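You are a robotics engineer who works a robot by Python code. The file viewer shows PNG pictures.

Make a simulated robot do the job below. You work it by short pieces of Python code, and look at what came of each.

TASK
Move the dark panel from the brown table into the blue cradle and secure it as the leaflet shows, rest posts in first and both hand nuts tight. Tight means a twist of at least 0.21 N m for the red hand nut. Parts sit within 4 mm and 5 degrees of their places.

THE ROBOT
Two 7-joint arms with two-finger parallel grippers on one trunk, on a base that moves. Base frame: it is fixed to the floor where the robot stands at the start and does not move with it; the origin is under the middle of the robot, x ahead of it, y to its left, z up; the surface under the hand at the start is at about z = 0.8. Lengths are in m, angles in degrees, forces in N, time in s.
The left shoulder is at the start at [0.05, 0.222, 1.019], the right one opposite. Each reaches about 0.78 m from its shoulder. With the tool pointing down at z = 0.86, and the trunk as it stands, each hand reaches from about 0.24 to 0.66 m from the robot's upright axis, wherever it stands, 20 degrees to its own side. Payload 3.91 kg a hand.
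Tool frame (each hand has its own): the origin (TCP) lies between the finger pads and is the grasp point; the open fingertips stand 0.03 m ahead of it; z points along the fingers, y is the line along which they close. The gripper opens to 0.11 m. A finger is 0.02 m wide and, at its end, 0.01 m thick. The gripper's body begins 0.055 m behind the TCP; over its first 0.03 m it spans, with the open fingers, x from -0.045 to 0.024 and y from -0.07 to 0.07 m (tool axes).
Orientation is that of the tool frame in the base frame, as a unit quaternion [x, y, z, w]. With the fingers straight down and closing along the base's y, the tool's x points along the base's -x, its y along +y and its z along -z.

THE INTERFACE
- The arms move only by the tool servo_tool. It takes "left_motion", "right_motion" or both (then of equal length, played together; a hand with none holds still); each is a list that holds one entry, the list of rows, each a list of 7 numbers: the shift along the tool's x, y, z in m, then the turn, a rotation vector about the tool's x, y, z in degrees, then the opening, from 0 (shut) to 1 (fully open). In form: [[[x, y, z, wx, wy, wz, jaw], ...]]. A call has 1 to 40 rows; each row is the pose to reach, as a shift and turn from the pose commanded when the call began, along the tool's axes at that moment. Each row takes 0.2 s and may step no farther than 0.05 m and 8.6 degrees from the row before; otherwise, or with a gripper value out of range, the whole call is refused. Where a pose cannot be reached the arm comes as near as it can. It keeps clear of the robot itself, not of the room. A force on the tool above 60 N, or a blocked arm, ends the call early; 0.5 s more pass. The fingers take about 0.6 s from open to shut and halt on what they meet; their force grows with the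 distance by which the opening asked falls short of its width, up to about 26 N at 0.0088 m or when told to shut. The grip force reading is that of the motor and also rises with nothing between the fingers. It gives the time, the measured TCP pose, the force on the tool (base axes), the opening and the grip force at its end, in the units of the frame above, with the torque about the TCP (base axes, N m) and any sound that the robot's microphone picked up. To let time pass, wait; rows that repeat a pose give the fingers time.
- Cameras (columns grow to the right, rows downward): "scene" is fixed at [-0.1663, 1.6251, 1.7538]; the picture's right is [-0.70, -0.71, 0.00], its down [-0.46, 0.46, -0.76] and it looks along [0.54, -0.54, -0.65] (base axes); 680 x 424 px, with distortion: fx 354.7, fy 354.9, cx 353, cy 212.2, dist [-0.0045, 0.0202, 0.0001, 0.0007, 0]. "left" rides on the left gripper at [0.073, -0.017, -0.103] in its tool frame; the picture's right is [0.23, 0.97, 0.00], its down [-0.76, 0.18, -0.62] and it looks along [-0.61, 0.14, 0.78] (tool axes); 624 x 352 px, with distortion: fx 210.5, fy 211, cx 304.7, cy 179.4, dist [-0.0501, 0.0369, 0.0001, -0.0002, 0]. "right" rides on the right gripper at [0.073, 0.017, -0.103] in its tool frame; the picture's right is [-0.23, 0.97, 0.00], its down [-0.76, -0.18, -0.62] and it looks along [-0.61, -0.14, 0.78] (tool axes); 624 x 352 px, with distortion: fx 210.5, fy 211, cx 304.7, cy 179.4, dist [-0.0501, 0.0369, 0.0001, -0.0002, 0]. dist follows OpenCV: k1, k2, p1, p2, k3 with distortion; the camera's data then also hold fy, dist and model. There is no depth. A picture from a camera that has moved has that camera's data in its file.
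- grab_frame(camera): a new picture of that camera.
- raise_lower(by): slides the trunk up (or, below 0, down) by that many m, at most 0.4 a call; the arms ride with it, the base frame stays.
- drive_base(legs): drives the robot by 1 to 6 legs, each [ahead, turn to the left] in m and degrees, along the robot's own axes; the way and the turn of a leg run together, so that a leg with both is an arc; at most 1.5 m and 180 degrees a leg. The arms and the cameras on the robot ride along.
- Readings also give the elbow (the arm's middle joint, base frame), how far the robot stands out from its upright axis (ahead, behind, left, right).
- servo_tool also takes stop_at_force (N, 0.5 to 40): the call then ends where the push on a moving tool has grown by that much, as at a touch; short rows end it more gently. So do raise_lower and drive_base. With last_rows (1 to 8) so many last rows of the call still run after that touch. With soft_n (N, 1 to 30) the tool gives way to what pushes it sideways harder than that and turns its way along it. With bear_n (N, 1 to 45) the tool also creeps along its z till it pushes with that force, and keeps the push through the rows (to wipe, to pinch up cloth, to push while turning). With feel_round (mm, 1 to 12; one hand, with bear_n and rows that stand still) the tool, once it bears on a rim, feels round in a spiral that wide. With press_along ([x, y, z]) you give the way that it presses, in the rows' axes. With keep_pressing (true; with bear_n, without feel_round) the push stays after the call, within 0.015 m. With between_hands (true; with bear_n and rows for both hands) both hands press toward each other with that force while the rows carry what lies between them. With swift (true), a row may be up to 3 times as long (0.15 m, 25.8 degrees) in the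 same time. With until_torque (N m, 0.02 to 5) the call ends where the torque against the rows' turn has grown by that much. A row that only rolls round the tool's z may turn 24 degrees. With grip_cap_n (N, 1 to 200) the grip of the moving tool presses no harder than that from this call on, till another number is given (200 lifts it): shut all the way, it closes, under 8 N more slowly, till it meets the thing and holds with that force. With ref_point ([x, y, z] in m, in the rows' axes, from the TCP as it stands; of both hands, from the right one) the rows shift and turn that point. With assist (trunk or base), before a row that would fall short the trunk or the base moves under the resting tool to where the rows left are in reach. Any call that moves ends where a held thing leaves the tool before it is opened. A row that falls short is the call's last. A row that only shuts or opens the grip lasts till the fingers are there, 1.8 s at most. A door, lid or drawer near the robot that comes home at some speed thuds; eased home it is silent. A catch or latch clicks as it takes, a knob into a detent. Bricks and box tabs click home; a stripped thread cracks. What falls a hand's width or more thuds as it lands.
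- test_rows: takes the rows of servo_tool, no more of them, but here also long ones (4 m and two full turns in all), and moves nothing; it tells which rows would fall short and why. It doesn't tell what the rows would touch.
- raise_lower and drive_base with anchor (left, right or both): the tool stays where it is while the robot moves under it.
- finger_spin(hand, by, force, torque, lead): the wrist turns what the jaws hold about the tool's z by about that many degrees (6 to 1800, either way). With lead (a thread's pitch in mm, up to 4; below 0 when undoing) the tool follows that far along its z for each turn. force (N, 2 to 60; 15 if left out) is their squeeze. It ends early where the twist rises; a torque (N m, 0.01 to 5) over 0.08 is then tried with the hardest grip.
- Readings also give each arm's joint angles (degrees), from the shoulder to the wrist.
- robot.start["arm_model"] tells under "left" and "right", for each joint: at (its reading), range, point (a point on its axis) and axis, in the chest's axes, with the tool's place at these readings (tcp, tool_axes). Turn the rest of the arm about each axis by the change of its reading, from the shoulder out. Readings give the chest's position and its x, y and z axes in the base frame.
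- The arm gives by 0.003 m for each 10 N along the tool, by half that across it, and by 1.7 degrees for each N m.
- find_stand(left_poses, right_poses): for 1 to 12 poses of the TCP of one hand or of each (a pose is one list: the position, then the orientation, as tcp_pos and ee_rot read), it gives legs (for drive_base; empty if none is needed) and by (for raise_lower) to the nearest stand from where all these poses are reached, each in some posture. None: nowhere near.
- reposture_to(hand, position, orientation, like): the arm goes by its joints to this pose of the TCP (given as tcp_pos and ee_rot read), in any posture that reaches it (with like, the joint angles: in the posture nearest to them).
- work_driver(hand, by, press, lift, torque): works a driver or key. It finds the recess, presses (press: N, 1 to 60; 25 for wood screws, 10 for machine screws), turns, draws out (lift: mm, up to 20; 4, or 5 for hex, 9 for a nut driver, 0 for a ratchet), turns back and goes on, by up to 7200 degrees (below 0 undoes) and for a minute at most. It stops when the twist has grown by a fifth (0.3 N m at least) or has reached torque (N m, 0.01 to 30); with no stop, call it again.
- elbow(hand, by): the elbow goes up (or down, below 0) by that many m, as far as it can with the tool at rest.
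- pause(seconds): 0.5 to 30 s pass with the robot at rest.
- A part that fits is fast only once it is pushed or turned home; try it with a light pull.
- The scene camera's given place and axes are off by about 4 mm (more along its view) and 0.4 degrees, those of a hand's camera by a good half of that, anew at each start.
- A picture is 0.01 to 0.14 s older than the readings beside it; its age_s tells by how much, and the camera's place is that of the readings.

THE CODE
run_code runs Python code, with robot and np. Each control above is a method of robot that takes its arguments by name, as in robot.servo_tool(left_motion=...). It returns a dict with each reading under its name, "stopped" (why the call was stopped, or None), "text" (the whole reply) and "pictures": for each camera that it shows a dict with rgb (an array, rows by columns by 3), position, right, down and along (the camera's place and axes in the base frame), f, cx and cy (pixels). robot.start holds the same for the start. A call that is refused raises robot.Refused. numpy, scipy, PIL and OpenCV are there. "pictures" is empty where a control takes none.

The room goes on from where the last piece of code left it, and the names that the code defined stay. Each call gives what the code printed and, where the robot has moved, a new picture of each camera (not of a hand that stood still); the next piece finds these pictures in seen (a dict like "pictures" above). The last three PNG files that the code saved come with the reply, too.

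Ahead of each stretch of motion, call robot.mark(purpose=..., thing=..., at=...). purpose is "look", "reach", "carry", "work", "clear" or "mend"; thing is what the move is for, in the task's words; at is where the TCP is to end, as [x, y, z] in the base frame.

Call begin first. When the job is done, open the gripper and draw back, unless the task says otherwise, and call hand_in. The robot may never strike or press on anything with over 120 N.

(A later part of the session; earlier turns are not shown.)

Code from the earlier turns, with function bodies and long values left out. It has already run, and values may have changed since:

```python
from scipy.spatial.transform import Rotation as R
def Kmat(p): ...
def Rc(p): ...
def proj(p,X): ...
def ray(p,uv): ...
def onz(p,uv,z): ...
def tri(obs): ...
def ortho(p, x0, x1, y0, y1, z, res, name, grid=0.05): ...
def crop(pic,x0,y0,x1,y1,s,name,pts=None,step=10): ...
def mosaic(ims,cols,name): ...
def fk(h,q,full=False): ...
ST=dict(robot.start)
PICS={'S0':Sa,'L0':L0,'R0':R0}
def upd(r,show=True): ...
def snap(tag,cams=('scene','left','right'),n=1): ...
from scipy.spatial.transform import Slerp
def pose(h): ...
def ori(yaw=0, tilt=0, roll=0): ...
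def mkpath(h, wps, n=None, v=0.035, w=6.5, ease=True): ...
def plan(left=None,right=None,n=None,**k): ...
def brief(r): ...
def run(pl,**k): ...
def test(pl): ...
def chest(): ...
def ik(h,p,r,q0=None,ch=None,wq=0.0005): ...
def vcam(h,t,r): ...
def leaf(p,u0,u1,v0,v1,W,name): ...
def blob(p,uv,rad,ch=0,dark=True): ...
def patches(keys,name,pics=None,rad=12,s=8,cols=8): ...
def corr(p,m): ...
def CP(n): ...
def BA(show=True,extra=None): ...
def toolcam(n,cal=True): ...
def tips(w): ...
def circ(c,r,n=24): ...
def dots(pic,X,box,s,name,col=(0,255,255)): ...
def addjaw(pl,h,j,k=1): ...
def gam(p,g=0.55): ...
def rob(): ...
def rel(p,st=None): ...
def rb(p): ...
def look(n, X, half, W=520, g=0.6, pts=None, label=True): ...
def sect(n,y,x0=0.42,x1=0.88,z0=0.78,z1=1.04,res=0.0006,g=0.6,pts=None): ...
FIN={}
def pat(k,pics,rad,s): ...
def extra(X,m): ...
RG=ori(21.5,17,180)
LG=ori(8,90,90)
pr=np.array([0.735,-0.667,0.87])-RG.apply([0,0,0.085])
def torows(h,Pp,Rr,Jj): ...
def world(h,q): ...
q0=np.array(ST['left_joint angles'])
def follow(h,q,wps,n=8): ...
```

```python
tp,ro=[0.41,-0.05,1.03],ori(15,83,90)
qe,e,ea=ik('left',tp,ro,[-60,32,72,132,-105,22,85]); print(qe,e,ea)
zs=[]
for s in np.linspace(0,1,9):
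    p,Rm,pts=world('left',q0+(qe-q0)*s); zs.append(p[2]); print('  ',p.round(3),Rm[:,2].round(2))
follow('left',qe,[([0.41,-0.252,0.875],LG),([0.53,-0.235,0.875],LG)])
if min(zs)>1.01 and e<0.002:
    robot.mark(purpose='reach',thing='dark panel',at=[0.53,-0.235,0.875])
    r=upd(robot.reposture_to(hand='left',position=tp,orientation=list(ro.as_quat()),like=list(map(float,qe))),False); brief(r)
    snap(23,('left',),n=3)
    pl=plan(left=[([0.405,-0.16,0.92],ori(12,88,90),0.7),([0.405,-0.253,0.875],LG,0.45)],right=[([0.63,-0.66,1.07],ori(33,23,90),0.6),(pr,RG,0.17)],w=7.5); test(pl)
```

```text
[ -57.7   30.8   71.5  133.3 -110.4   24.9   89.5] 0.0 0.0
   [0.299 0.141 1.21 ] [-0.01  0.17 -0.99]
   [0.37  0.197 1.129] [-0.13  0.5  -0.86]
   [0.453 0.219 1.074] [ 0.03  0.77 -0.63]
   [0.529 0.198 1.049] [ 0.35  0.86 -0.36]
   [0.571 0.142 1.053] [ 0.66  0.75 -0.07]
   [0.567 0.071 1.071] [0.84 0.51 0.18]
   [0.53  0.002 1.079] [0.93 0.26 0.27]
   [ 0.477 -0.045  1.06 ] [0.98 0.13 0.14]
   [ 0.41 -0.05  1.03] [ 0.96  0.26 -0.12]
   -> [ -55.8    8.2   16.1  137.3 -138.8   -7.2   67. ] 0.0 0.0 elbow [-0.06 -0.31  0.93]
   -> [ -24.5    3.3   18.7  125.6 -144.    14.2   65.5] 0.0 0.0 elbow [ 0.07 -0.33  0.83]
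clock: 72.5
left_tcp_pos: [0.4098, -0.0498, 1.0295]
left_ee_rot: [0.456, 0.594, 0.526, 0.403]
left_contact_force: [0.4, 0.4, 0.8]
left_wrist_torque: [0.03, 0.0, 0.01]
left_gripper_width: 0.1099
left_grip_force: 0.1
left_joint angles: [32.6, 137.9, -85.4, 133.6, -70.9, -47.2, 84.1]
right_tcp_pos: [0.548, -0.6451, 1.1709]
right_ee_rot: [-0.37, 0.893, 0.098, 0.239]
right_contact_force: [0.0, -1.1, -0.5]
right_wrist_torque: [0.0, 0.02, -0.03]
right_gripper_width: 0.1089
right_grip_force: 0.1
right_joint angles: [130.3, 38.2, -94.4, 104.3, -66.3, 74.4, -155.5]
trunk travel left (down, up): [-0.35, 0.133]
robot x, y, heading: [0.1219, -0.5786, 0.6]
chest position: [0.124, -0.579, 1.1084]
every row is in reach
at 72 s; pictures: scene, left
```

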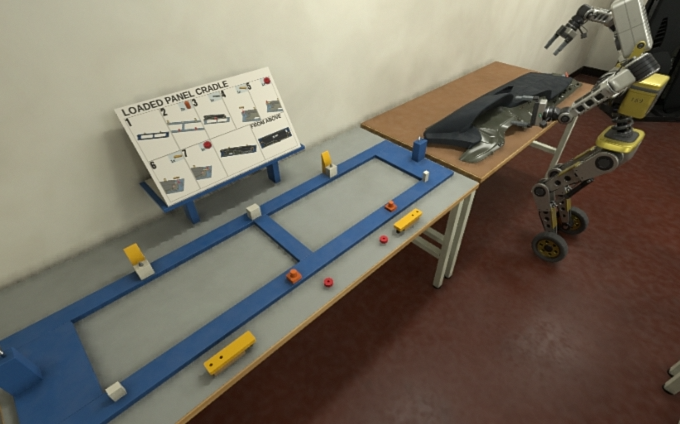

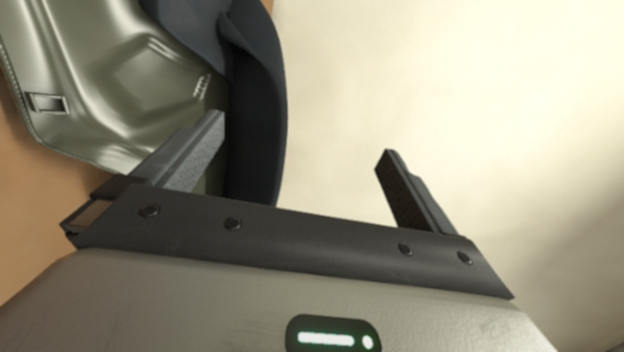

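```python
print(ST['left_elbow'],ST['stands out'])
def tpath(h,wps):
    Pp=np.array([w[0] for w in wps],float); Rr=R.concatenate([w[1] for w in wps]); return robot.test_rows(**{h+'_motion':[torows(h,Pp,Rr,[w[2] for w in wps])]})['text']
base=[([0.405,-0.16,0.92],ori(12,88,90),0.7),([0.405,-0.253,0.875],LG,0.45),([0.53,-0.235,0.875],LG,0.3)]
print(tpath('left',base))
print(tpath('left',base+[([0.53,-0.235,0.95],ori(8,98,90),0)]))
print(tpath('left',base+[([0.53,-0.235,0.92],ori(8,98,90),0),([0.49,-0.235,0.96],ori(8,98,90),0)]))
print(tpath('left',base+[([0.53,-0.235,0.92],ori(8,98,90),0),([0.49,-0.235,0.96],ori(8,98,90),0),([0.54,-0.235,0.875],ori(8,98,90),0),([0.41,-0.25,0.865],ori(8,95,90),0.3)]))
```

```text
[0.0581, -0.1454, 1.2807] [0.485, 0.293, 0.593, 0.451]
every row is in reach
every row is in reach
every row is in reach
every row is in reach
at 72 s; pictures: scene
```

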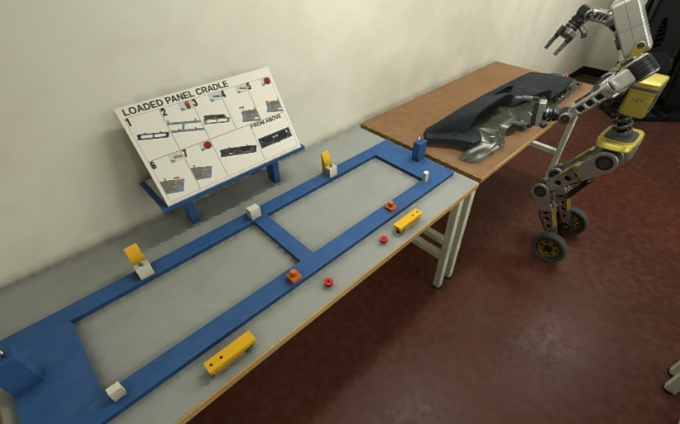

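```python
robot.mark(purpose='reach',thing='dark panel',at=[0.735,-0.667,0.87])
run(pl)
snap(24,n=4)
crop(gam(PICS['L24'],0.7),60,0,560,240,3.2,'a.png',step=20)
dots(gam(CP('R24')),np.array(list(FIN.values())),(130,40,430,200),5.2,'b.png')
print(ST['left_elbow'],ST['right_elbow'])
```

```text
clock: 78.7
left_tcp_pos: [0.4055, -0.2548, 0.8759]
left_ee_rot: [0.465, 0.535, 0.533, 0.462]
left_contact_force: [-0.5, -0.3, 0.0]
left_wrist_torque: [0.0, -0.03, -0.03]
left_gripper_width: 0.0506
left_grip_force: 0.0
left_joint angles: [29.1, 84.3, -108.5, 138.2, -75.6, -91.0, 36.1]
right_tcp_pos: [0.7099, -0.6758, 0.9508]
right_ee_rot: [0.972, 0.185, 0.144, -0.029]
right_contact_force: [0.4, 0.1, -0.4]
right_wrist_torque: [-0.04, 0.03, -0.01]
right_gripper_width: 0.0189
right_grip_force: 0.1
right_joint angles: [113.7, 17.9, -126.4, 72.9, -65.7, 56.1, 24.6]
left joints allow a turn about the tool's z of: [200.0, -130.0]
right joints allow a turn about the tool's z of: [150.0, -200.0]
trunk travel left (down, up): [-0.35, 0.133]
robot x, y, heading: [0.1219, -0.5786, 0.6]
chest position: [0.124, -0.579, 1.1081]
[0.1895, -0.0598, 1.0627] [0.4453, -0.8714, 1.212]
at 79 s; pictures: scene, right, left, a.png, b.png
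```

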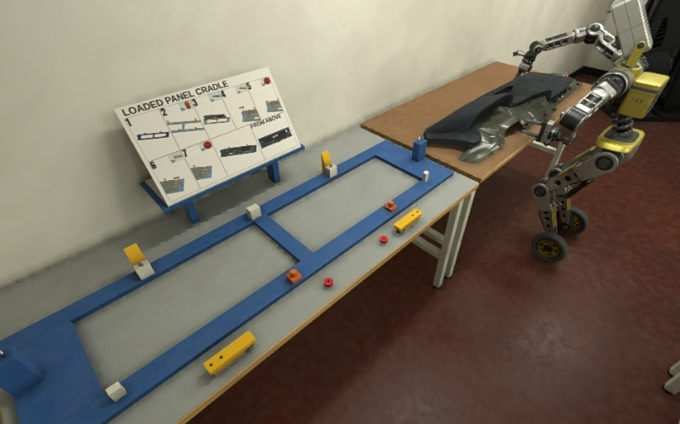

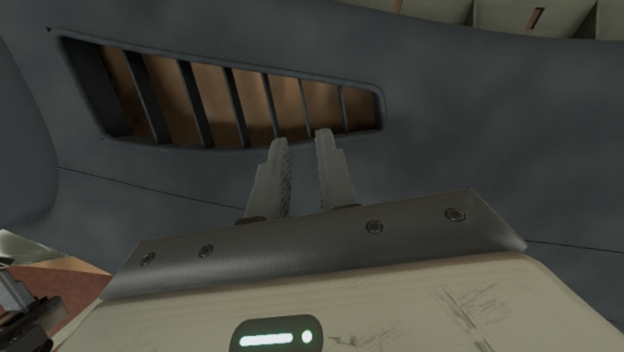

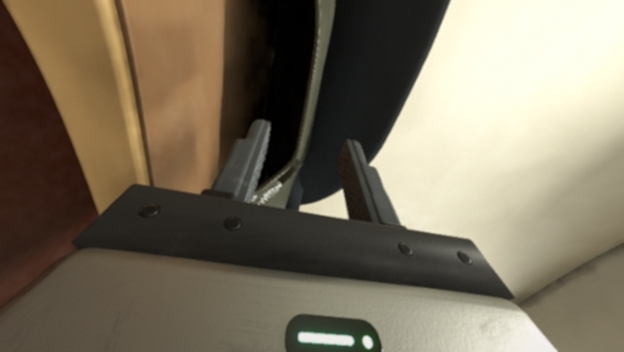

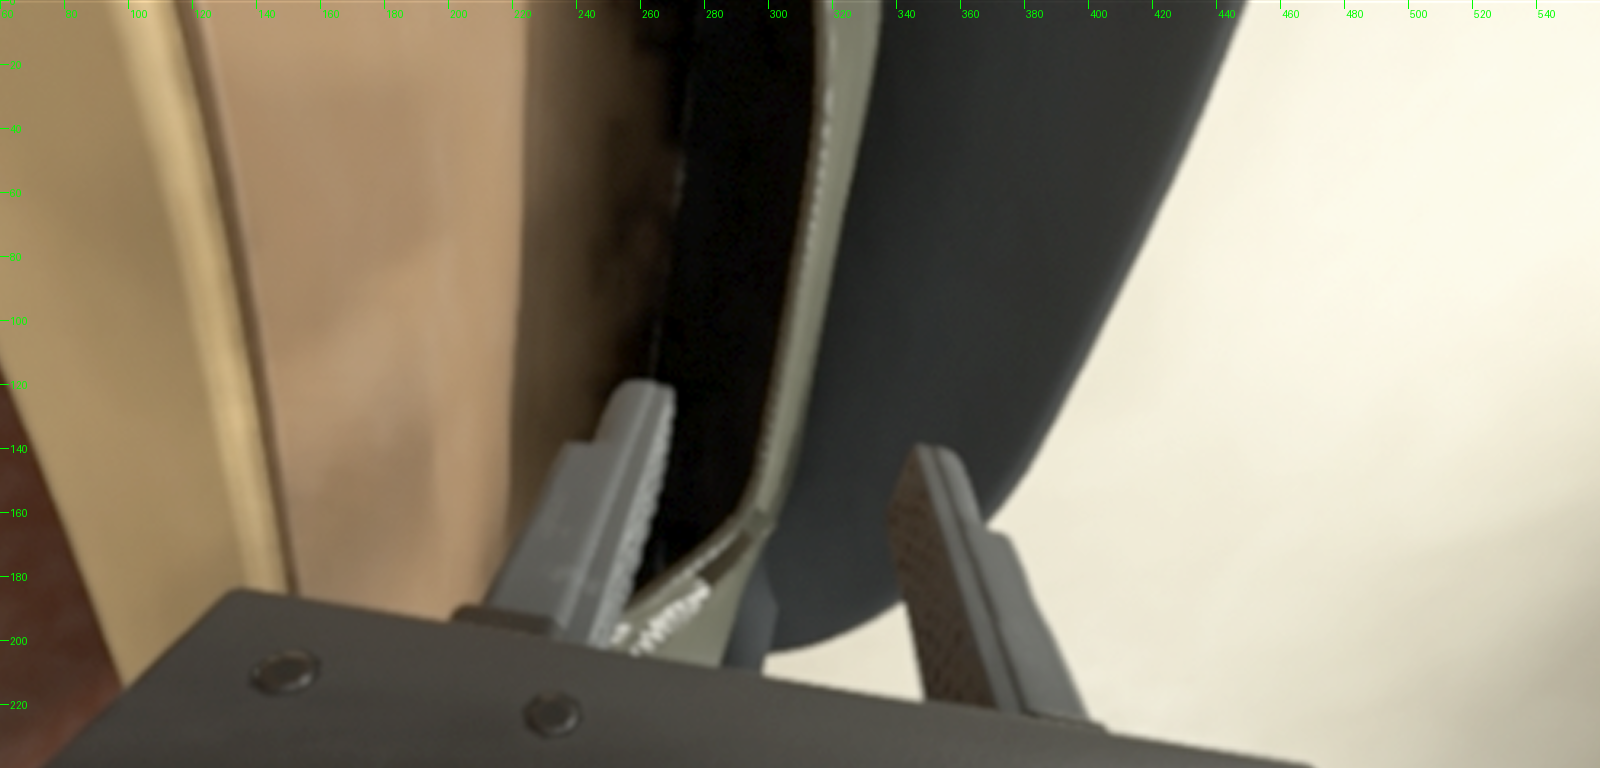

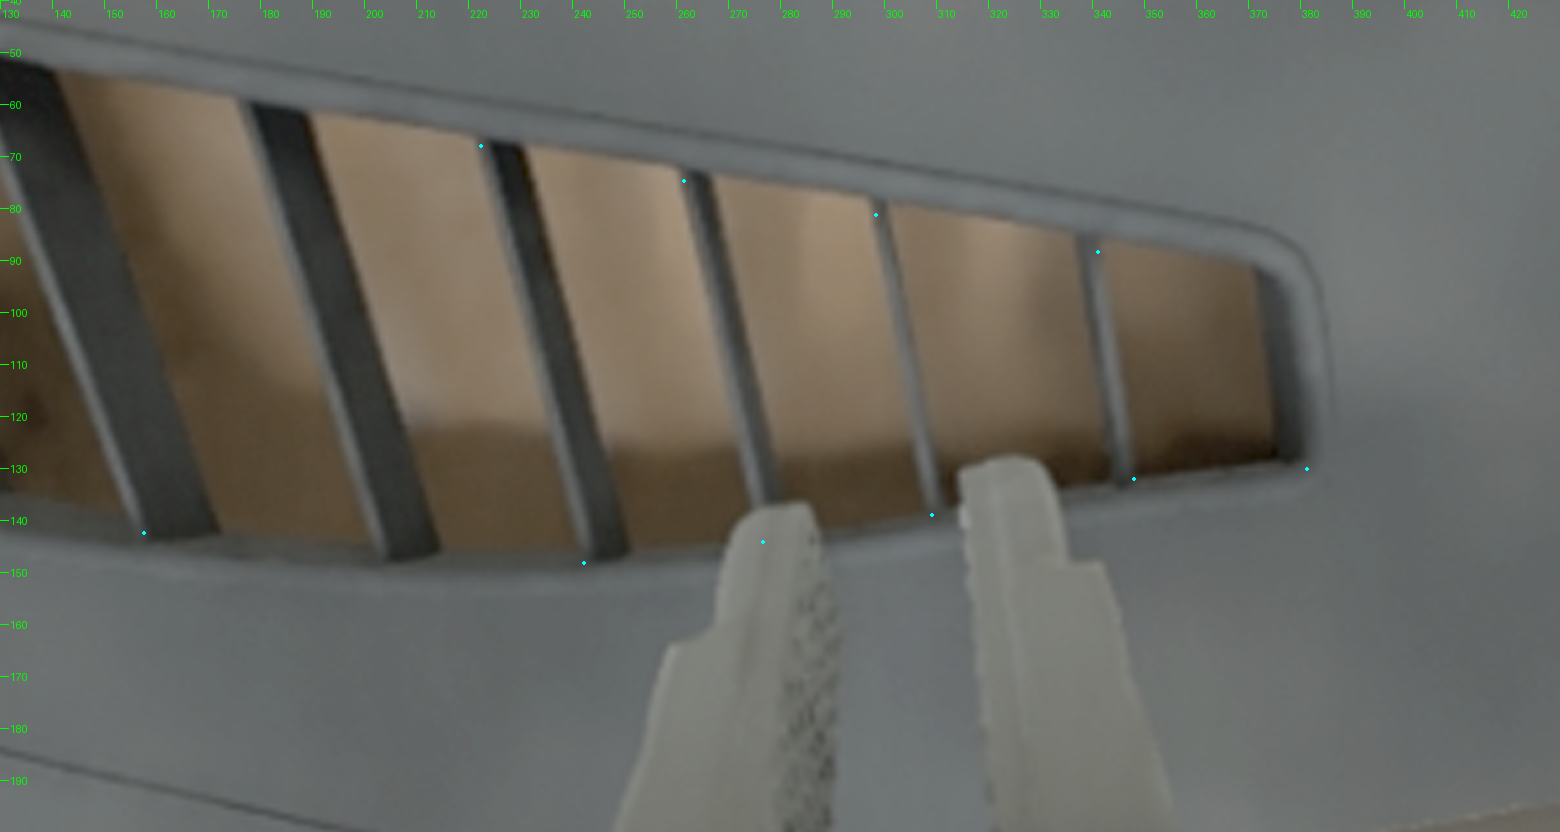

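```python
mosaic([sect(n,-0.235,0.44,0.62,0.84,0.92,0.00023) for n in('L24','R0','R18','S2','R21','R22')],2,'a.png')
tc=toolcam('L24')
def onpl(p,uv,ax,val):
    d=ray(p,uv); t=(val-p['position'][ax])/d[:,ax]; o=p['position']+d*t[:,None]; return o[0] if len(o)==1 else o
print('rail front',onpl(tc,[(133,184),(470,239)],2,-0.055))
xr=onpl(tc,[(133,184)],2,-0.055)[0]
print('rail back',onpl(tc,[(72,243),(514,298)],0,xr))
print('cover',onpl(tc,[(62,257),(0,308),(520,305),(550,350)],0,0.024))
print('finger step',onpl(tc,[(246,138),(236,138),(211,189)],0,0.01))
a=crop(PICS['S2'],280,190,400,400,4,None); b=crop(PICS['S8'],235,200,325,295,8,None); mosaic([a,b],2,'b.png')
```

```text
rail front [[ 0.0197 -0.056  -0.055 ]
 [ 0.0202  0.0602 -0.055 ]]
rail back [[ 0.0197 -0.0558 -0.0749]
 [ 0.0197  0.0608 -0.0749]]
cover [[ 0.024  -0.0515 -0.0801]
 [ 0.024  -0.0518 -0.0878]
 [ 0.024   0.0545 -0.0788]
 [ 0.024   0.0525 -0.0873]]
finger step [[ 0.01   -0.0344  0.0011]
 [ 0.01   -0.0392 -0.001 ]
 [ 0.01   -0.0383 -0.0418]]
at 79 s; pictures: a.png, b.png
```

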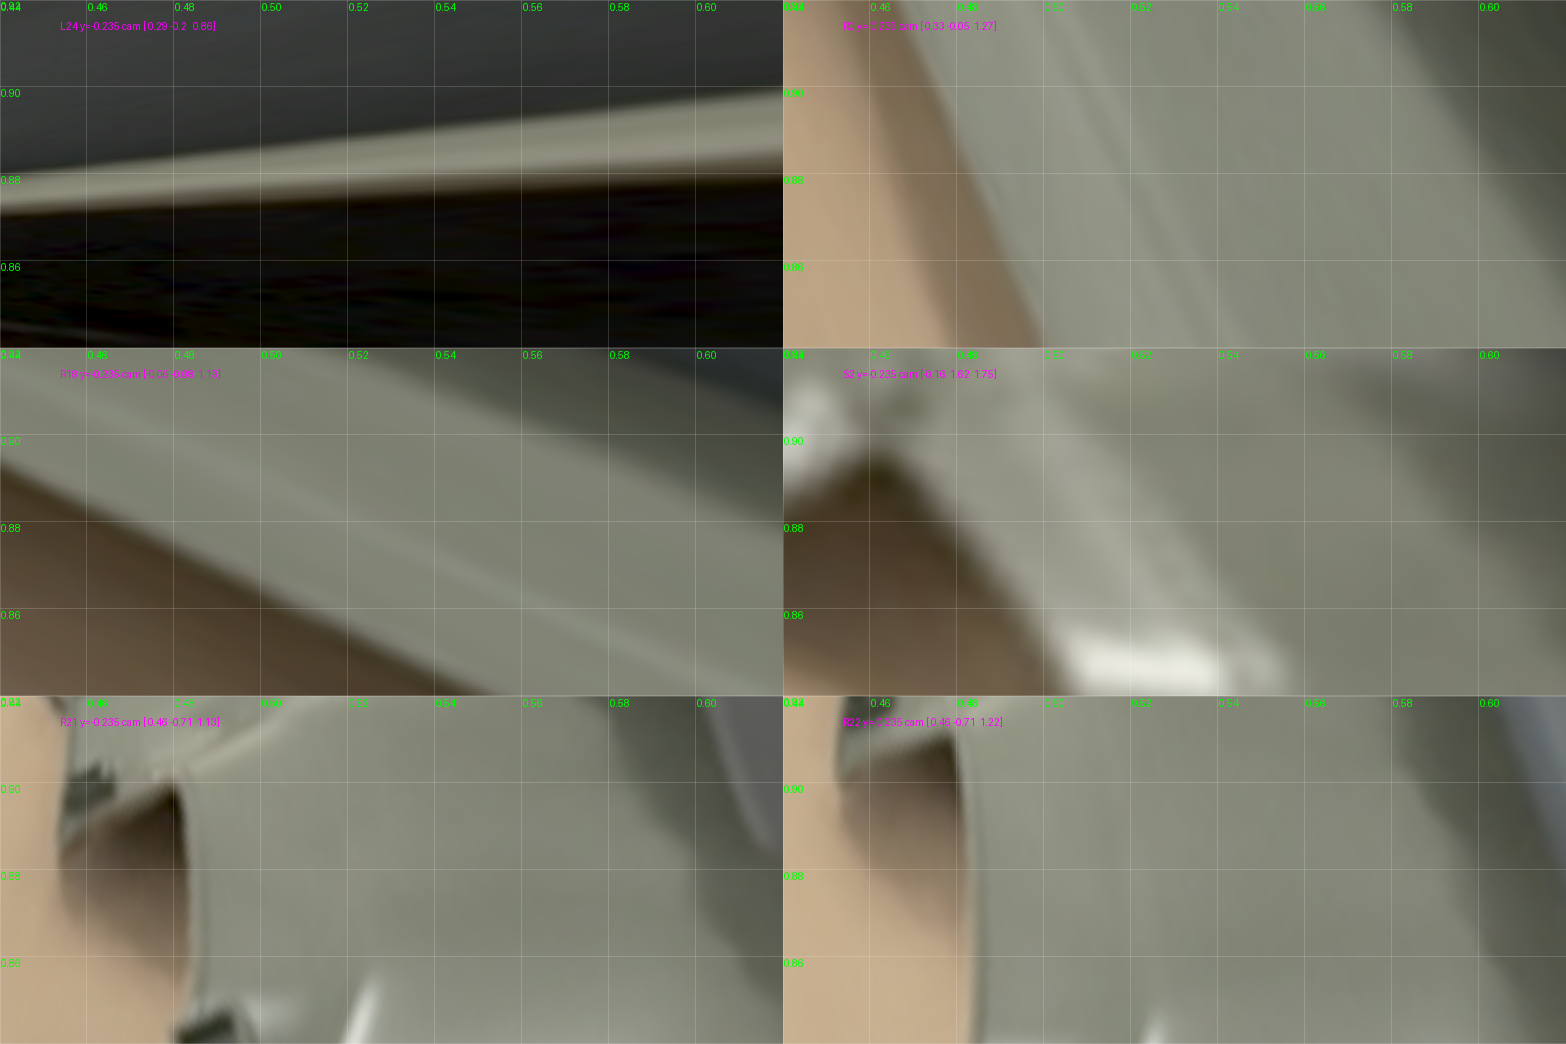

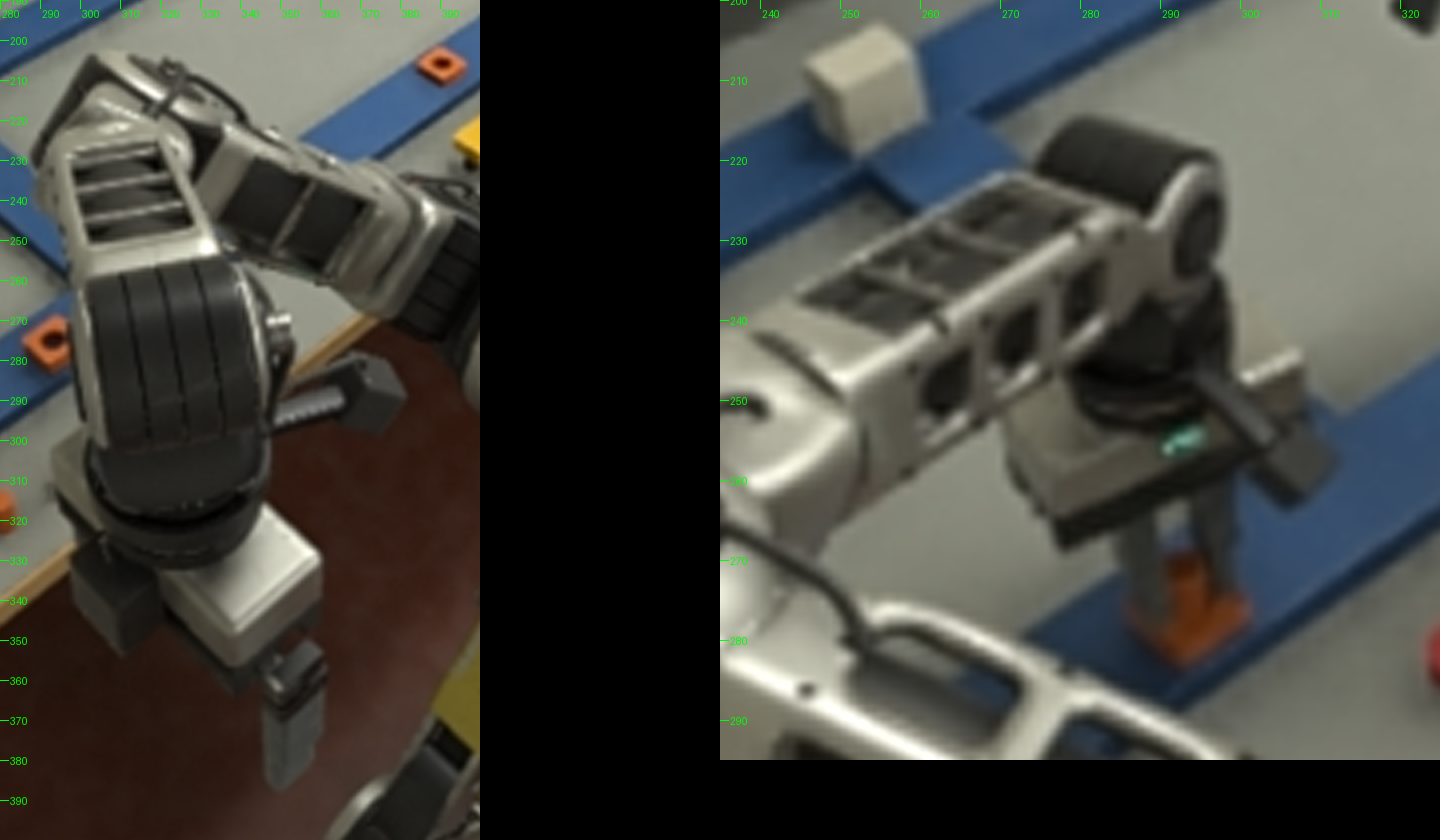

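```python
L24=CP('L24')
print(onpl(L24,[(314,10),(311,50),(305.5,85),(300,120),(295,150)],0,0.485))
nrm=np.array([-np.tan(np.radians(10)),0.0,1]); nrm/=np.linalg.norm(nrm)
zt=np.array([np.cos(np.radians(8)),np.sin(np.radians(8)),0]); zt[2]=-(zt[:2]@nrm[:2])/nrm[2]; zt/=np.linalg.norm(zt)
LG2=R.from_matrix(np.c_[np.cross(nrm,zt),nrm,zt])
gL=np.array([0.53,-0.230,0.8835]); gR=np.array([0.7337,-0.6679,0.8717])
pl=plan(left=[([0.45,-0.242,0.882],ori(8,95,90),0.38),(gL,LG2,0.33)],right=[(gR-RG.apply([0,0,0.055]),RG,0.17),(gR,RG,0.17)],v=0.008); test(pl)
robot.mark(purpose='reach',thing='dark panel',at=list(gL))
r=run(pl,stop_at_force=6)
snap(25,n=4)
crop(gam(PICS['L25'],0.6),60,0,560,240,3.2,'a.png',step=20)
dots(gam(CP('R25')),np.array(list(FIN.values())),(130,40,470,240),4.6,'b.png')
```

```text
[[ 0.485  -0.1676  0.8654]
 [ 0.485  -0.1922  0.8694]
 [ 0.485  -0.2179  0.8712]
 [ 0.485  -0.2477  0.8733]
 [ 0.485  -0.2774  0.875 ]]
every row is in reach
clock: 84.4
left_tcp_pos: [0.5297, -0.2299, 0.8857]
left_ee_rot: [0.416, 0.489, 0.573, 0.51]
left_contact_force: [0.4, 0.1, 0.8]
left_wrist_torque: [0.0, 0.01, -0.01]
left_gripper_width: 0.0358
left_grip_force: 0.0
left_joint angles: [39.1, 76.5, -95.6, 120.7, -67.1, -79.5, 42.6]
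right_tcp_pos: [0.7352, -0.6684, 0.8707]
right_ee_rot: [0.971, 0.186, 0.148, -0.025]
right_contact_force: [-0.5, -0.7, 0.7]
right_wrist_torque: [-0.02, -0.01, 0.0]
right_gripper_width: 0.0189
right_grip_force: 0.0
right_joint angles: [102.3, 12.6, -127.4, 62.1, -68.4, 50.8, 22.1]
left joints allow a turn about the tool's z of: [210.0, -130.0]
right joints allow a turn about the tool's z of: [160.0, -190.0]
trunk travel left (down, up): [-0.35, 0.133]
robot x, y, heading: [0.1219, -0.5786, 0.6]
chest position: [0.124, -0.579, 1.1081]
at 84 s; pictures: scene, right, left, a.png, b.png
```

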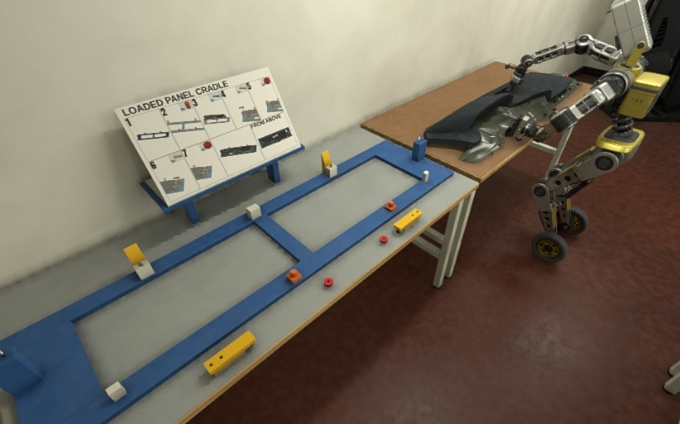

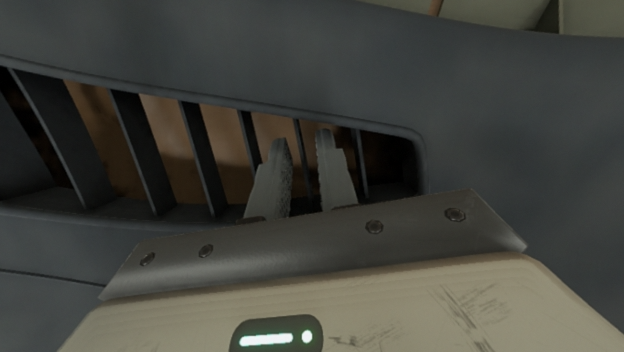

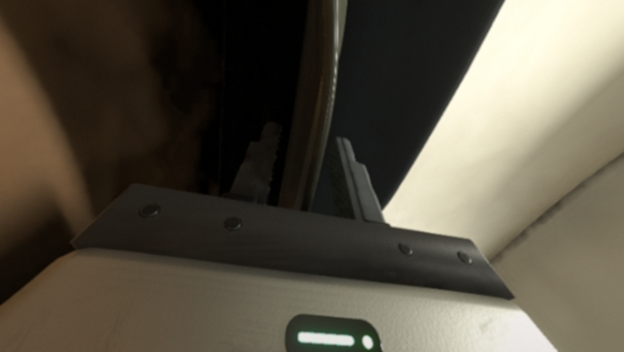

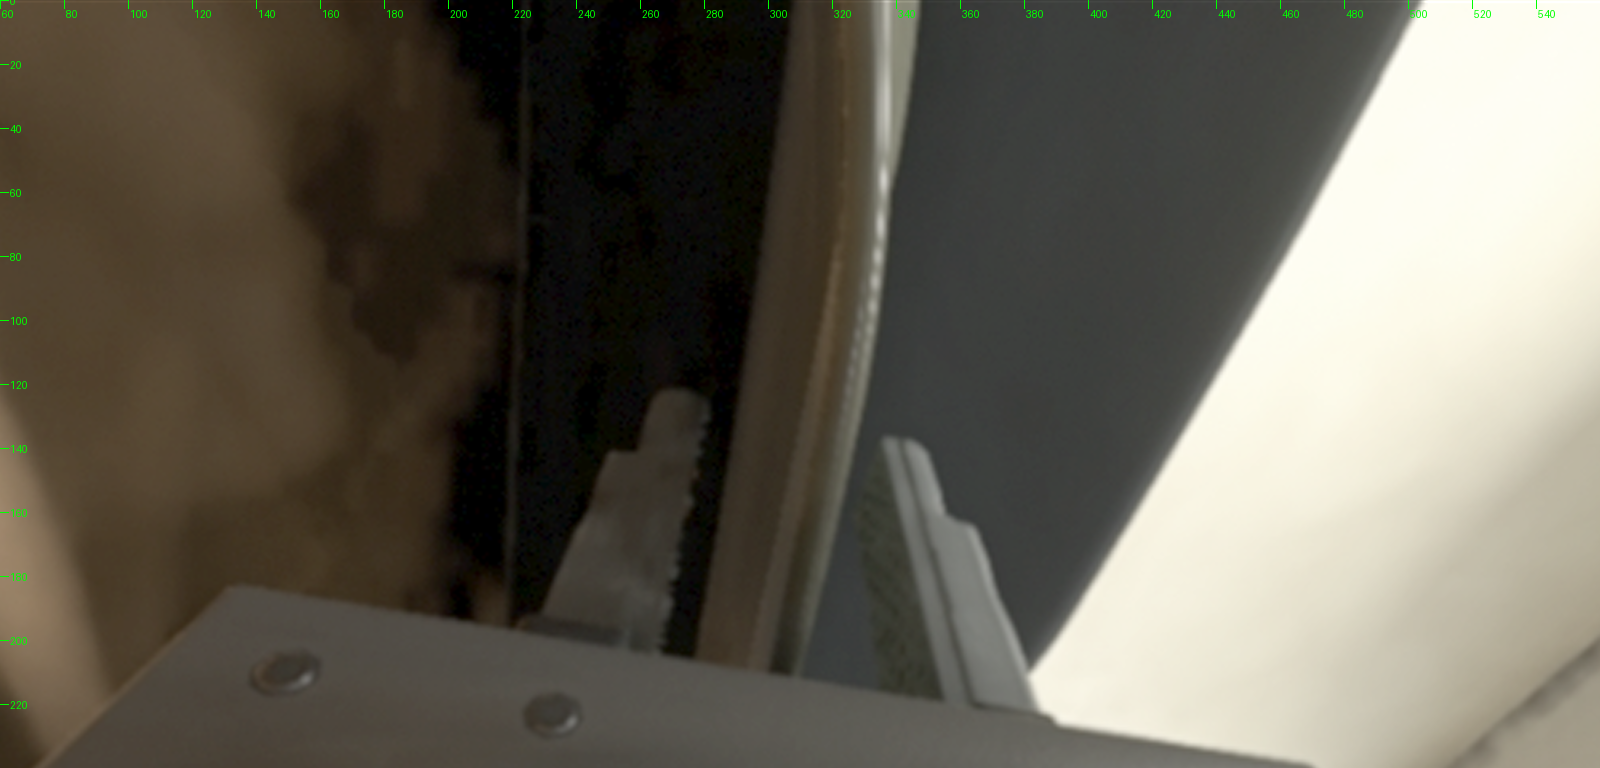

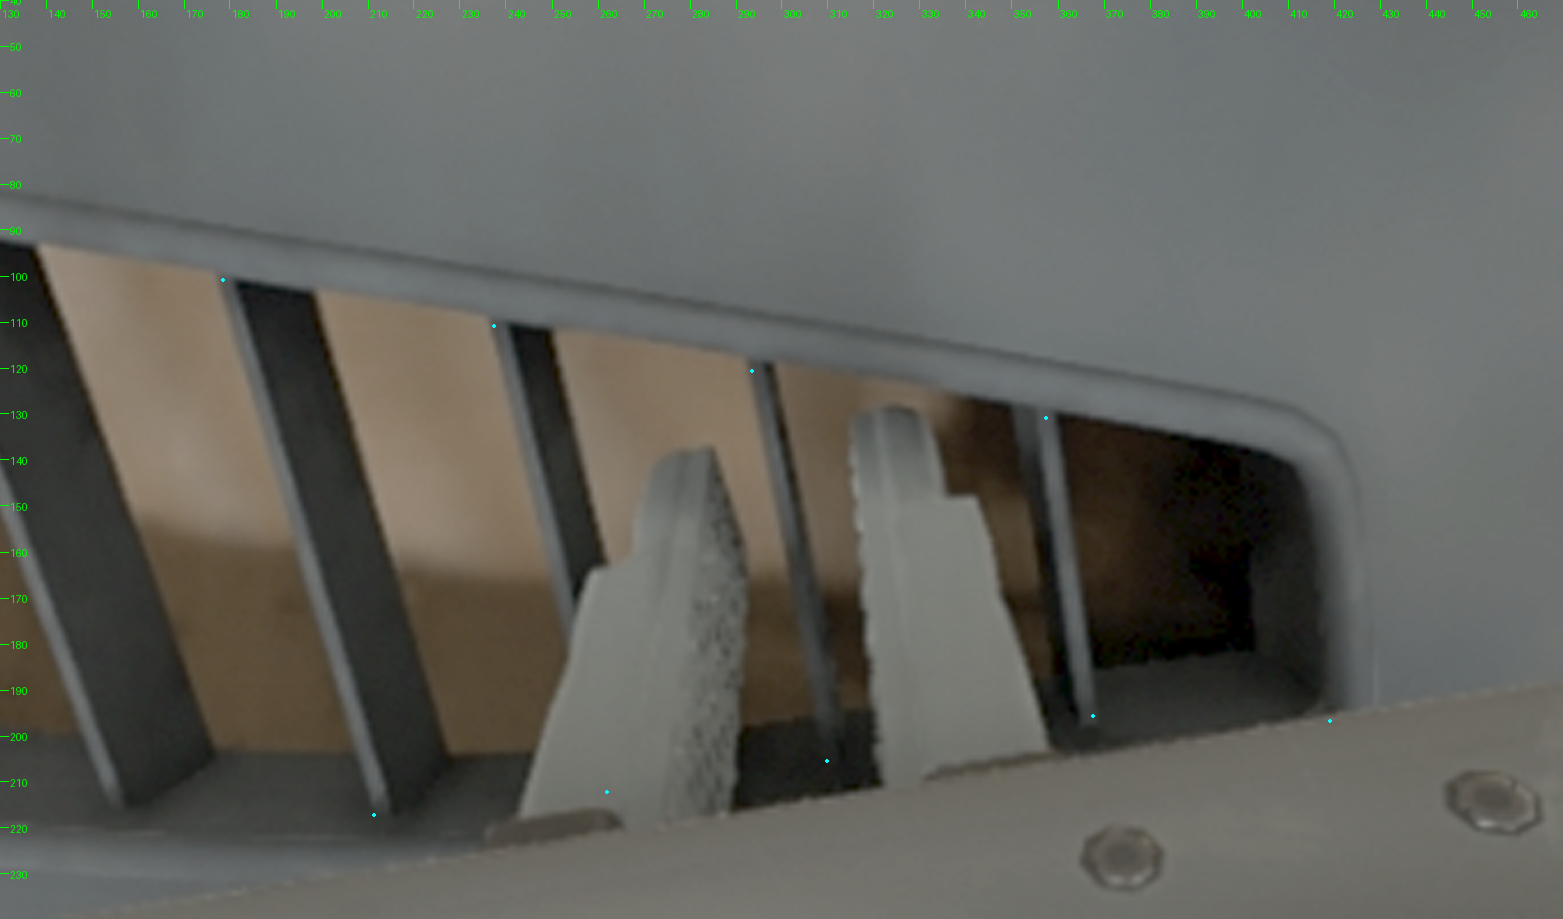

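```python
mosaic([sect(n,-0.23,0.44,0.66,0.84,0.92,0.00018,g=0.45) for n in('L24','L25')],1,'a.png')
t,r_=pose('left'); print(t,r_.as_matrix(),t+r_.apply([0,0,0.03]),t+r_.apply([0,0,-0.045]))
```

```text
[ 0.5297 -0.2299  0.8857] [[-0.1342 -0.1775  0.9749]
 [ 0.9907 -0.0022  0.136 ]
 [-0.022   0.9841  0.1761]] [ 0.5589 -0.2258  0.891 ] [ 0.4858 -0.236   0.8778]
at 84 s; pictures: a.png
```

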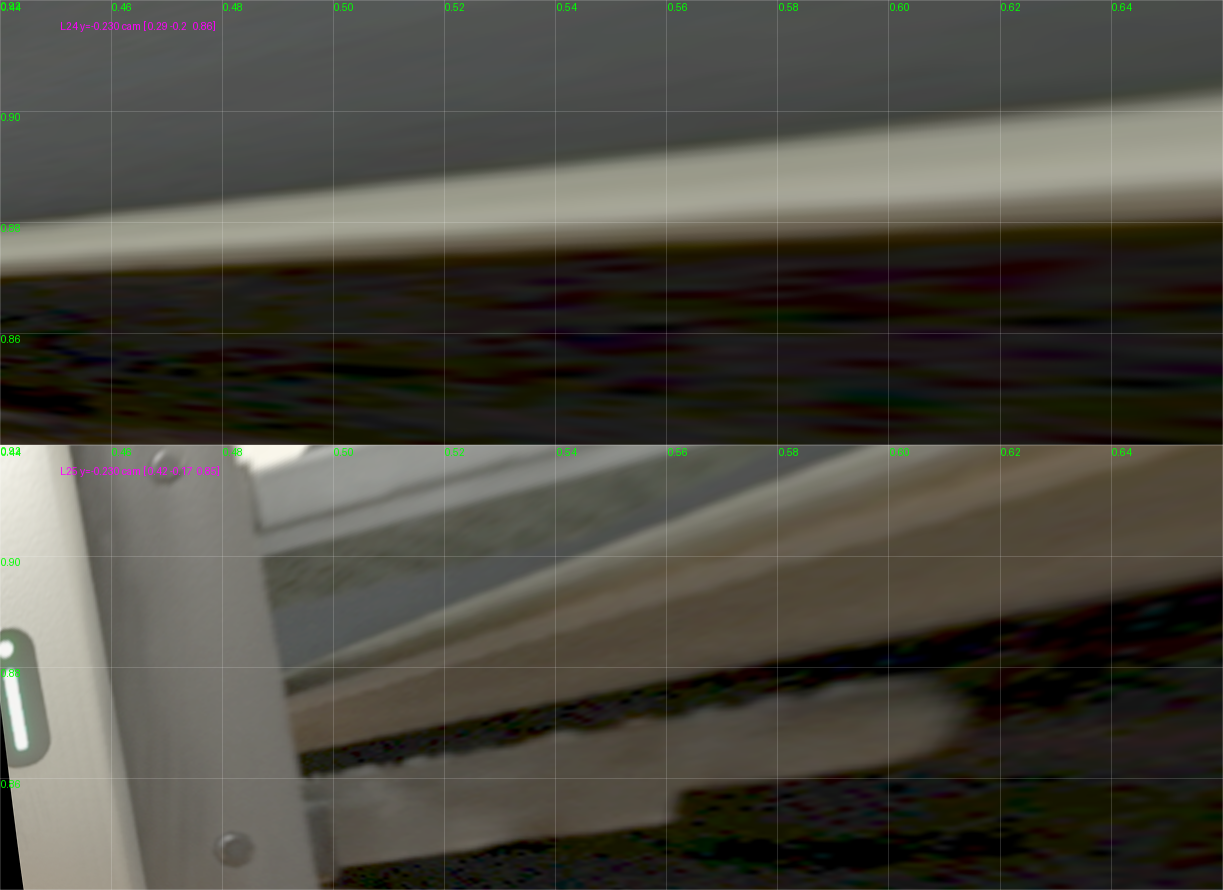

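```python
tr_,rr_=pose('right'); dR=rr_.inv().apply([0,0,-0.004]).tolist()
Lr=[[0,-0.002,0,0,0,-2,0.25],[0,-0.0035,0,0,0,-4,0.15],[0,-0.0035,0,0,0,-4,0.0],[0,-0.0035,0,0,0,-4,0.0],[0,-0.0035,0,0,0,-4,0.0]]
Rr=[[*(np.array(dR)/2).tolist(),0,0,0,0.17],[*dR,0,0,0,0.14],[*dR,0,0,0,0.0],[*dR,0,0,0,0.0],[*dR,0,0,0,0.0]]
r=run({'left_motion':[Lr],'right_motion':[Rr]})
snap(26,n=4)
G0={h:pose(h) for h in('left','right')}
crop(gam(PICS['L26'],0.6),60,0,560,240,3.2,'a.png',step=20)
dots(gam(CP('R26')),np.array(list(FIN.values())),(130,40,470,240),4.6,'b.png')
```

```text
clock: 86.0
left_tcp_pos: [0.5291, -0.2283, 0.8812]
left_ee_rot: [0.407, 0.506, 0.553, 0.522]
left_contact_force: [-2.6, 1.3, 5.9]
left_mean force: [-2.36, 1.6, 5.4]
left_wrist_torque: [0.37, 0.8, 0.05]
left_gripper_width: 0.0096
left_grip_force: 25.3
left_joint angles: [38.9, 76.7, -95.3, 120.8, -66.3, -78.4, 45.7]
right_tcp_pos: [0.7342, -0.6681, 0.8688]
right_ee_rot: [0.971, 0.183, 0.148, -0.033]
right_contact_force: [-1.7, -0.3, -0.4]
right_mean force: [-0.92, -0.07, -0.15]
right_wrist_torque: [0.45, 0.02, -0.07]
right_gripper_width: 0.0018
right_grip_force: 26.0
right_joint angles: [101.9, 13.1, -127.2, 62.5, -68.3, 50.0, 22.1]
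left joints allow a turn about the tool's z of: [220.0, -120.0]
right joints allow a turn about the tool's z of: [160.0, -190.0]
trunk travel left (down, up): [-0.35, 0.133]
robot x, y, heading: [0.1219, -0.5786, 0.6]
chest position: [0.1222, -0.5787, 1.1073]
at 86 s; pictures: scene, right, left, a.png, b.png
```

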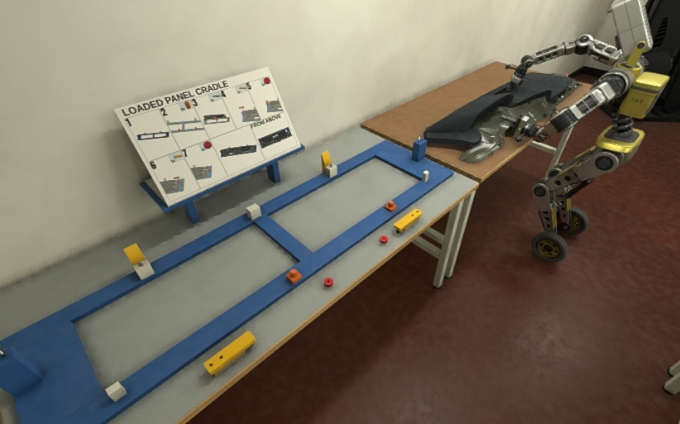

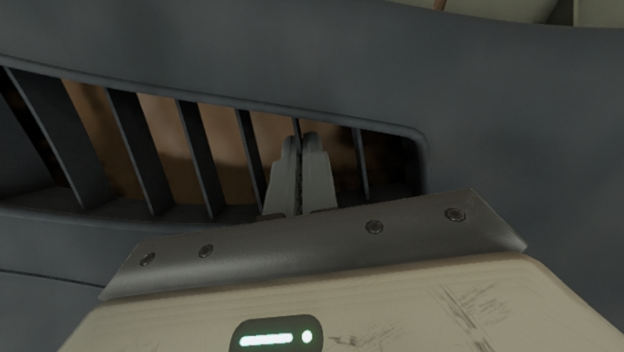

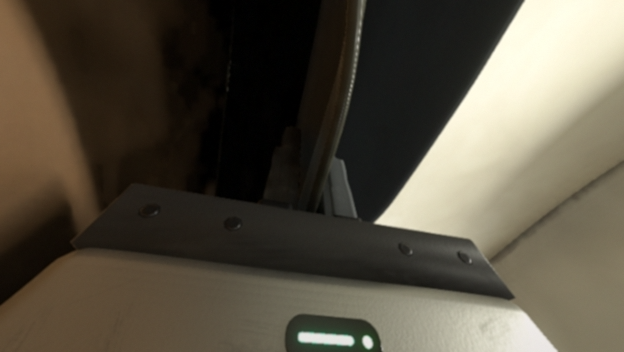

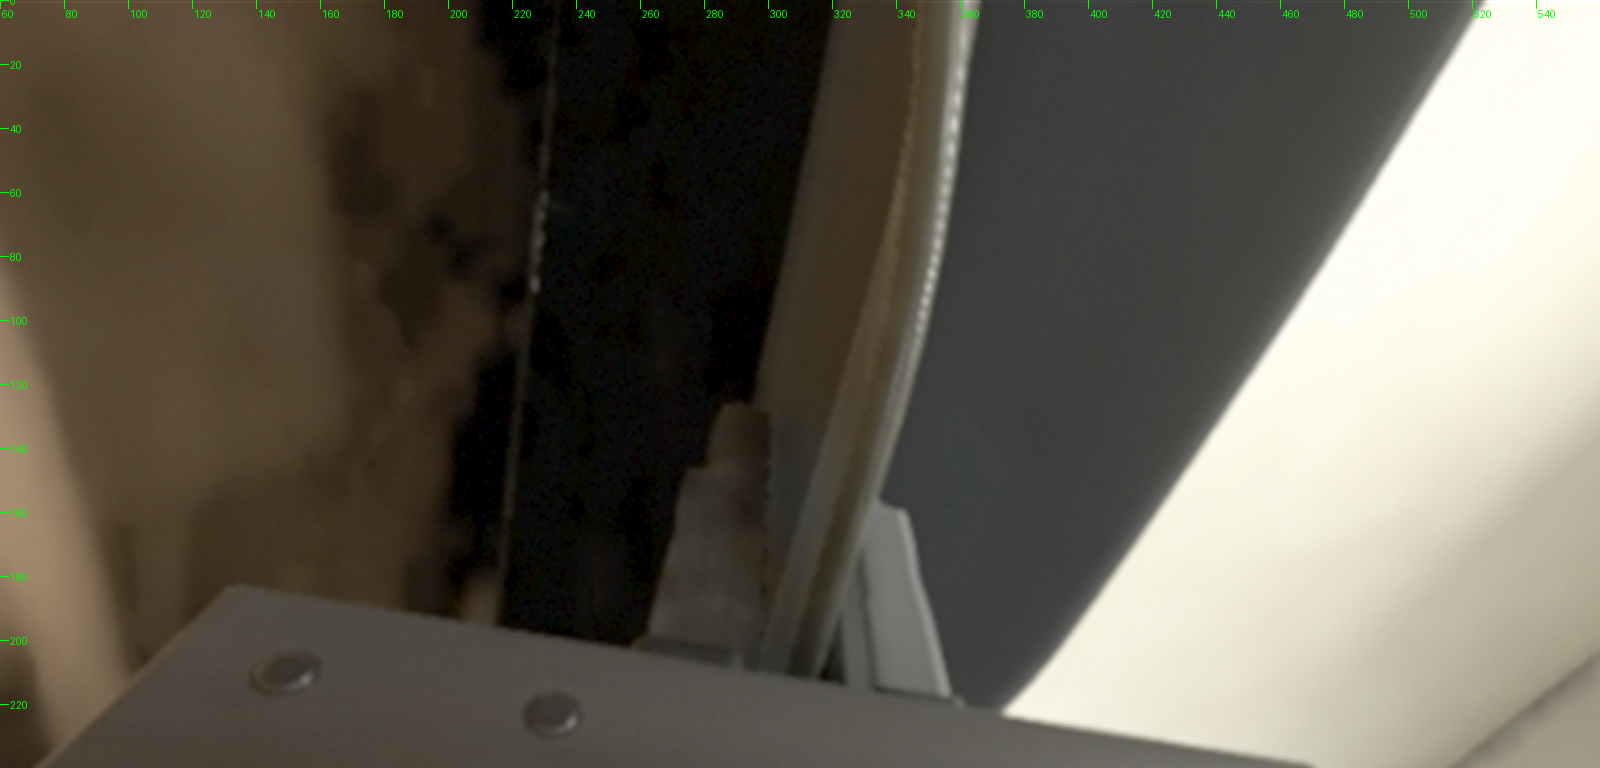

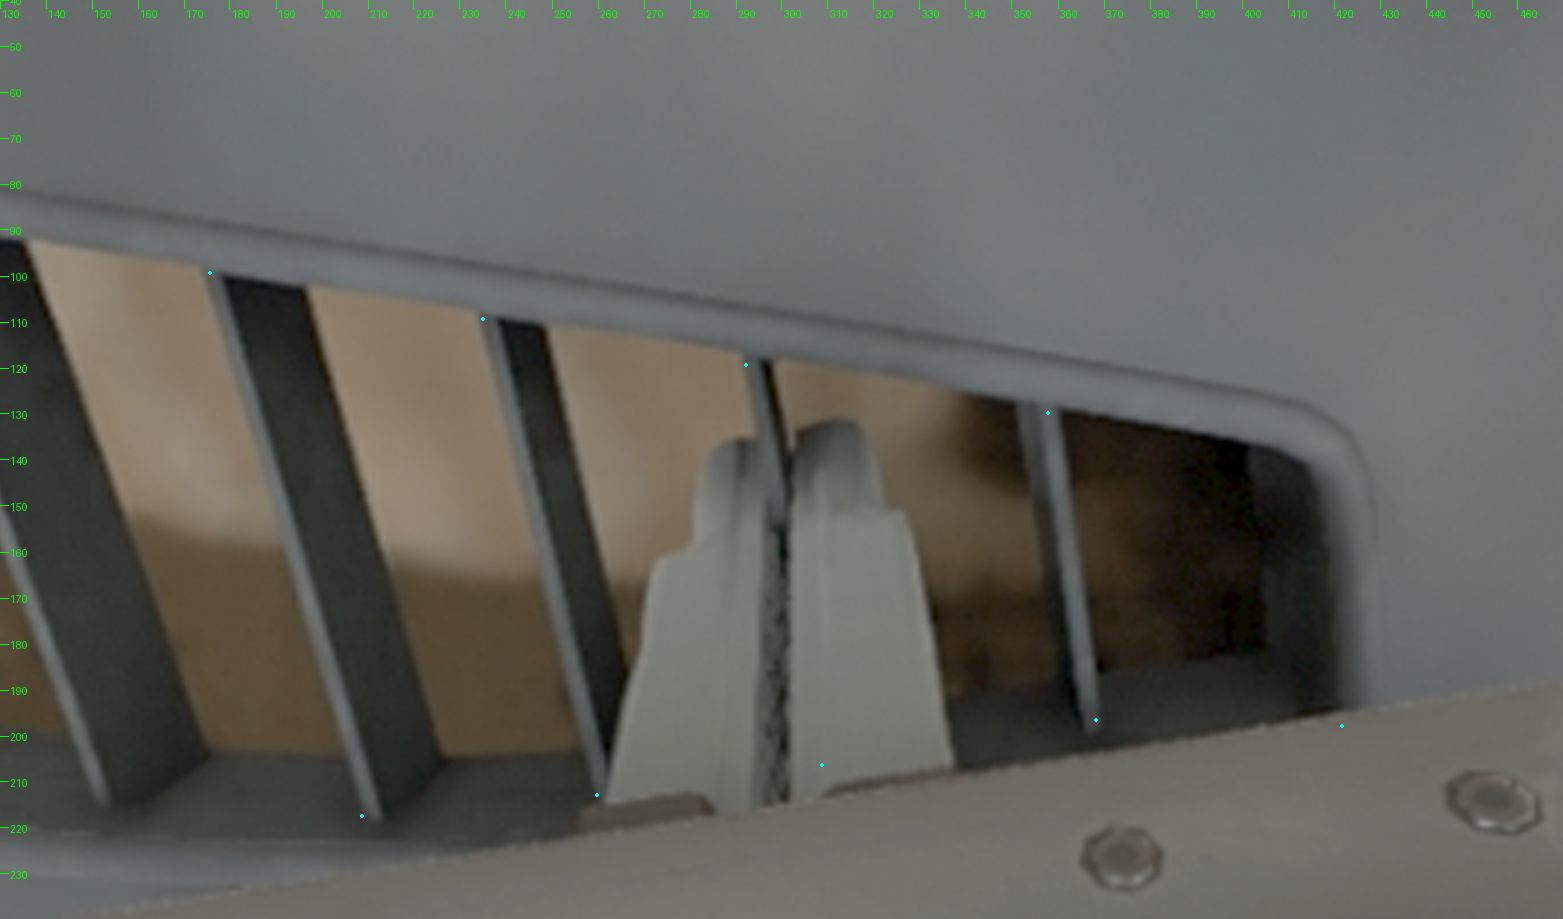

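```python
CMD={'left':[np.array(PICS['L25']['tcp'])+R.from_quat(PICS['L25']['rot']).apply([0,-0.0035,0]),R.from_quat(PICS['L25']['rot'])*R.from_euler('z',-4,degrees=True)],
     'right':[np.array(PICS['R25']['tcp'])+[0,0,-0.004],R.from_quat(PICS['R25']['rot'])]}
def prof(n):
    vel=np.ones(n)
    if n>=5: vel[[0,-1]]=0.35; vel[[1,-2]]=0.75
    return np.cumsum(vel)/vel.sum()
def both(dl,dr,wl=(0,0,0),wr=(0,0,0),n=6,hold=0,jaw=(0,0),dry=False,sw=None,**k):
    pl={}; s=prof(n); sw=s if sw is None else sw
    for h,d,w,j in(('left',dl,wl,jaw[0]),('right',dr,wr,jaw[1])):
        ri=CMD[h][1].inv(); rows=[[*map(float,ri.apply(np.array(d)*a)),*map(float,ri.apply(np.array(w,float)*b)),j] for a,b in zip(s,sw)]
        pl[h+'_motion']=[rows+[rows[-1]]*hold]
    if dry: return test(pl)
    r=run(pl,**k)
    if not r['stopped']:
        for h,d,w in(('left',dl,wl),('right',dr,wr)):
            CMD[h][0]=CMD[h][0]+d; CMD[h][1]=R.from_rotvec(w,degrees=True)*CMD[h][1]
    return r
def load():
    F=np.zeros(3); M=np.zeros(3)
    for h in('left','right'):
        f=np.array(ST.get(h+'_mean force',ST[h+'_contact_force'])); F+=f; M+=np.cross(np.array(ST[h+'_tcp_pos'])-[0,0,ST['right_tcp_pos'][2]],f)+ST[h+'_wrist_torque']
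    print('F',F,'COM',-M[1]/F[2],M[0]/F[2])
robot.mark(purpose='carry',thing='dark panel',at=[0.57,1.46,0.925])
r=both([0,0,0.022],[0,0,0.024],wl=(1.5,4,0),wr=(1.2,0.4,0),n=8,hold=3,sw=np.array([.4,.8,1,1,1,1,1,1]))
load()
snap(27,n=4)
mosaic([crop(gam(PICS['S26']),415,55,600,175,5,None),crop(gam(PICS['S27']),415,55,600,175,5,None)],1,'c.png')
crop(gam(PICS['L27'],0.6),60,0,560,240,3.2,'a.png',step=20)
crop(gam(CP('R27')),130,40,470,240,4.6,'b.png')
```

```text
clock: 89.4
left_tcp_pos: [0.5309, -0.2288, 0.9014]
left_ee_rot: [0.422, 0.518, 0.546, 0.505]
left_contact_force: [0.8, -1.4, -14.3]
left_mean force: [0.41, -0.39, -13.58]
left_wrist_torque: [-0.18, -0.02, 0.39]
left_gripper_width: 0.009
left_grip_force: 26.5
left_joint angles: [40.5, 80.9, -93.5, 126.6, -61.6, -75.2, 41.4]
right_tcp_pos: [0.736, -0.6674, 0.888]
right_ee_rot: [0.972, 0.182, 0.144, -0.036]
right_contact_force: [-0.8, 2.1, -19.6]
right_mean force: [-0.26, 0.4, -19.76]
right_wrist_torque: [-0.16, 0.31, -0.17]
right_gripper_width: 0.0017
right_grip_force: 25.8
right_joint angles: [104.0, 13.9, -125.9, 63.2, -67.3, 52.4, 21.5]
left joints allow a turn about the tool's z of: [210.0, -130.0]
right joints allow a turn about the tool's z of: [160.0, -190.0]
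trunk travel left (down, up): [-0.35, 0.133]
robot x, y, heading: [0.1219, -0.5786, 0.6]
chest position: [0.1255, -0.5779, 1.1073]
F [  0.15   0.01 -33.34] COM 0.6613220155968805 -0.4787088782243551
at 89 s; pictures: scene, right, left, c.png, a.png, b.png
```

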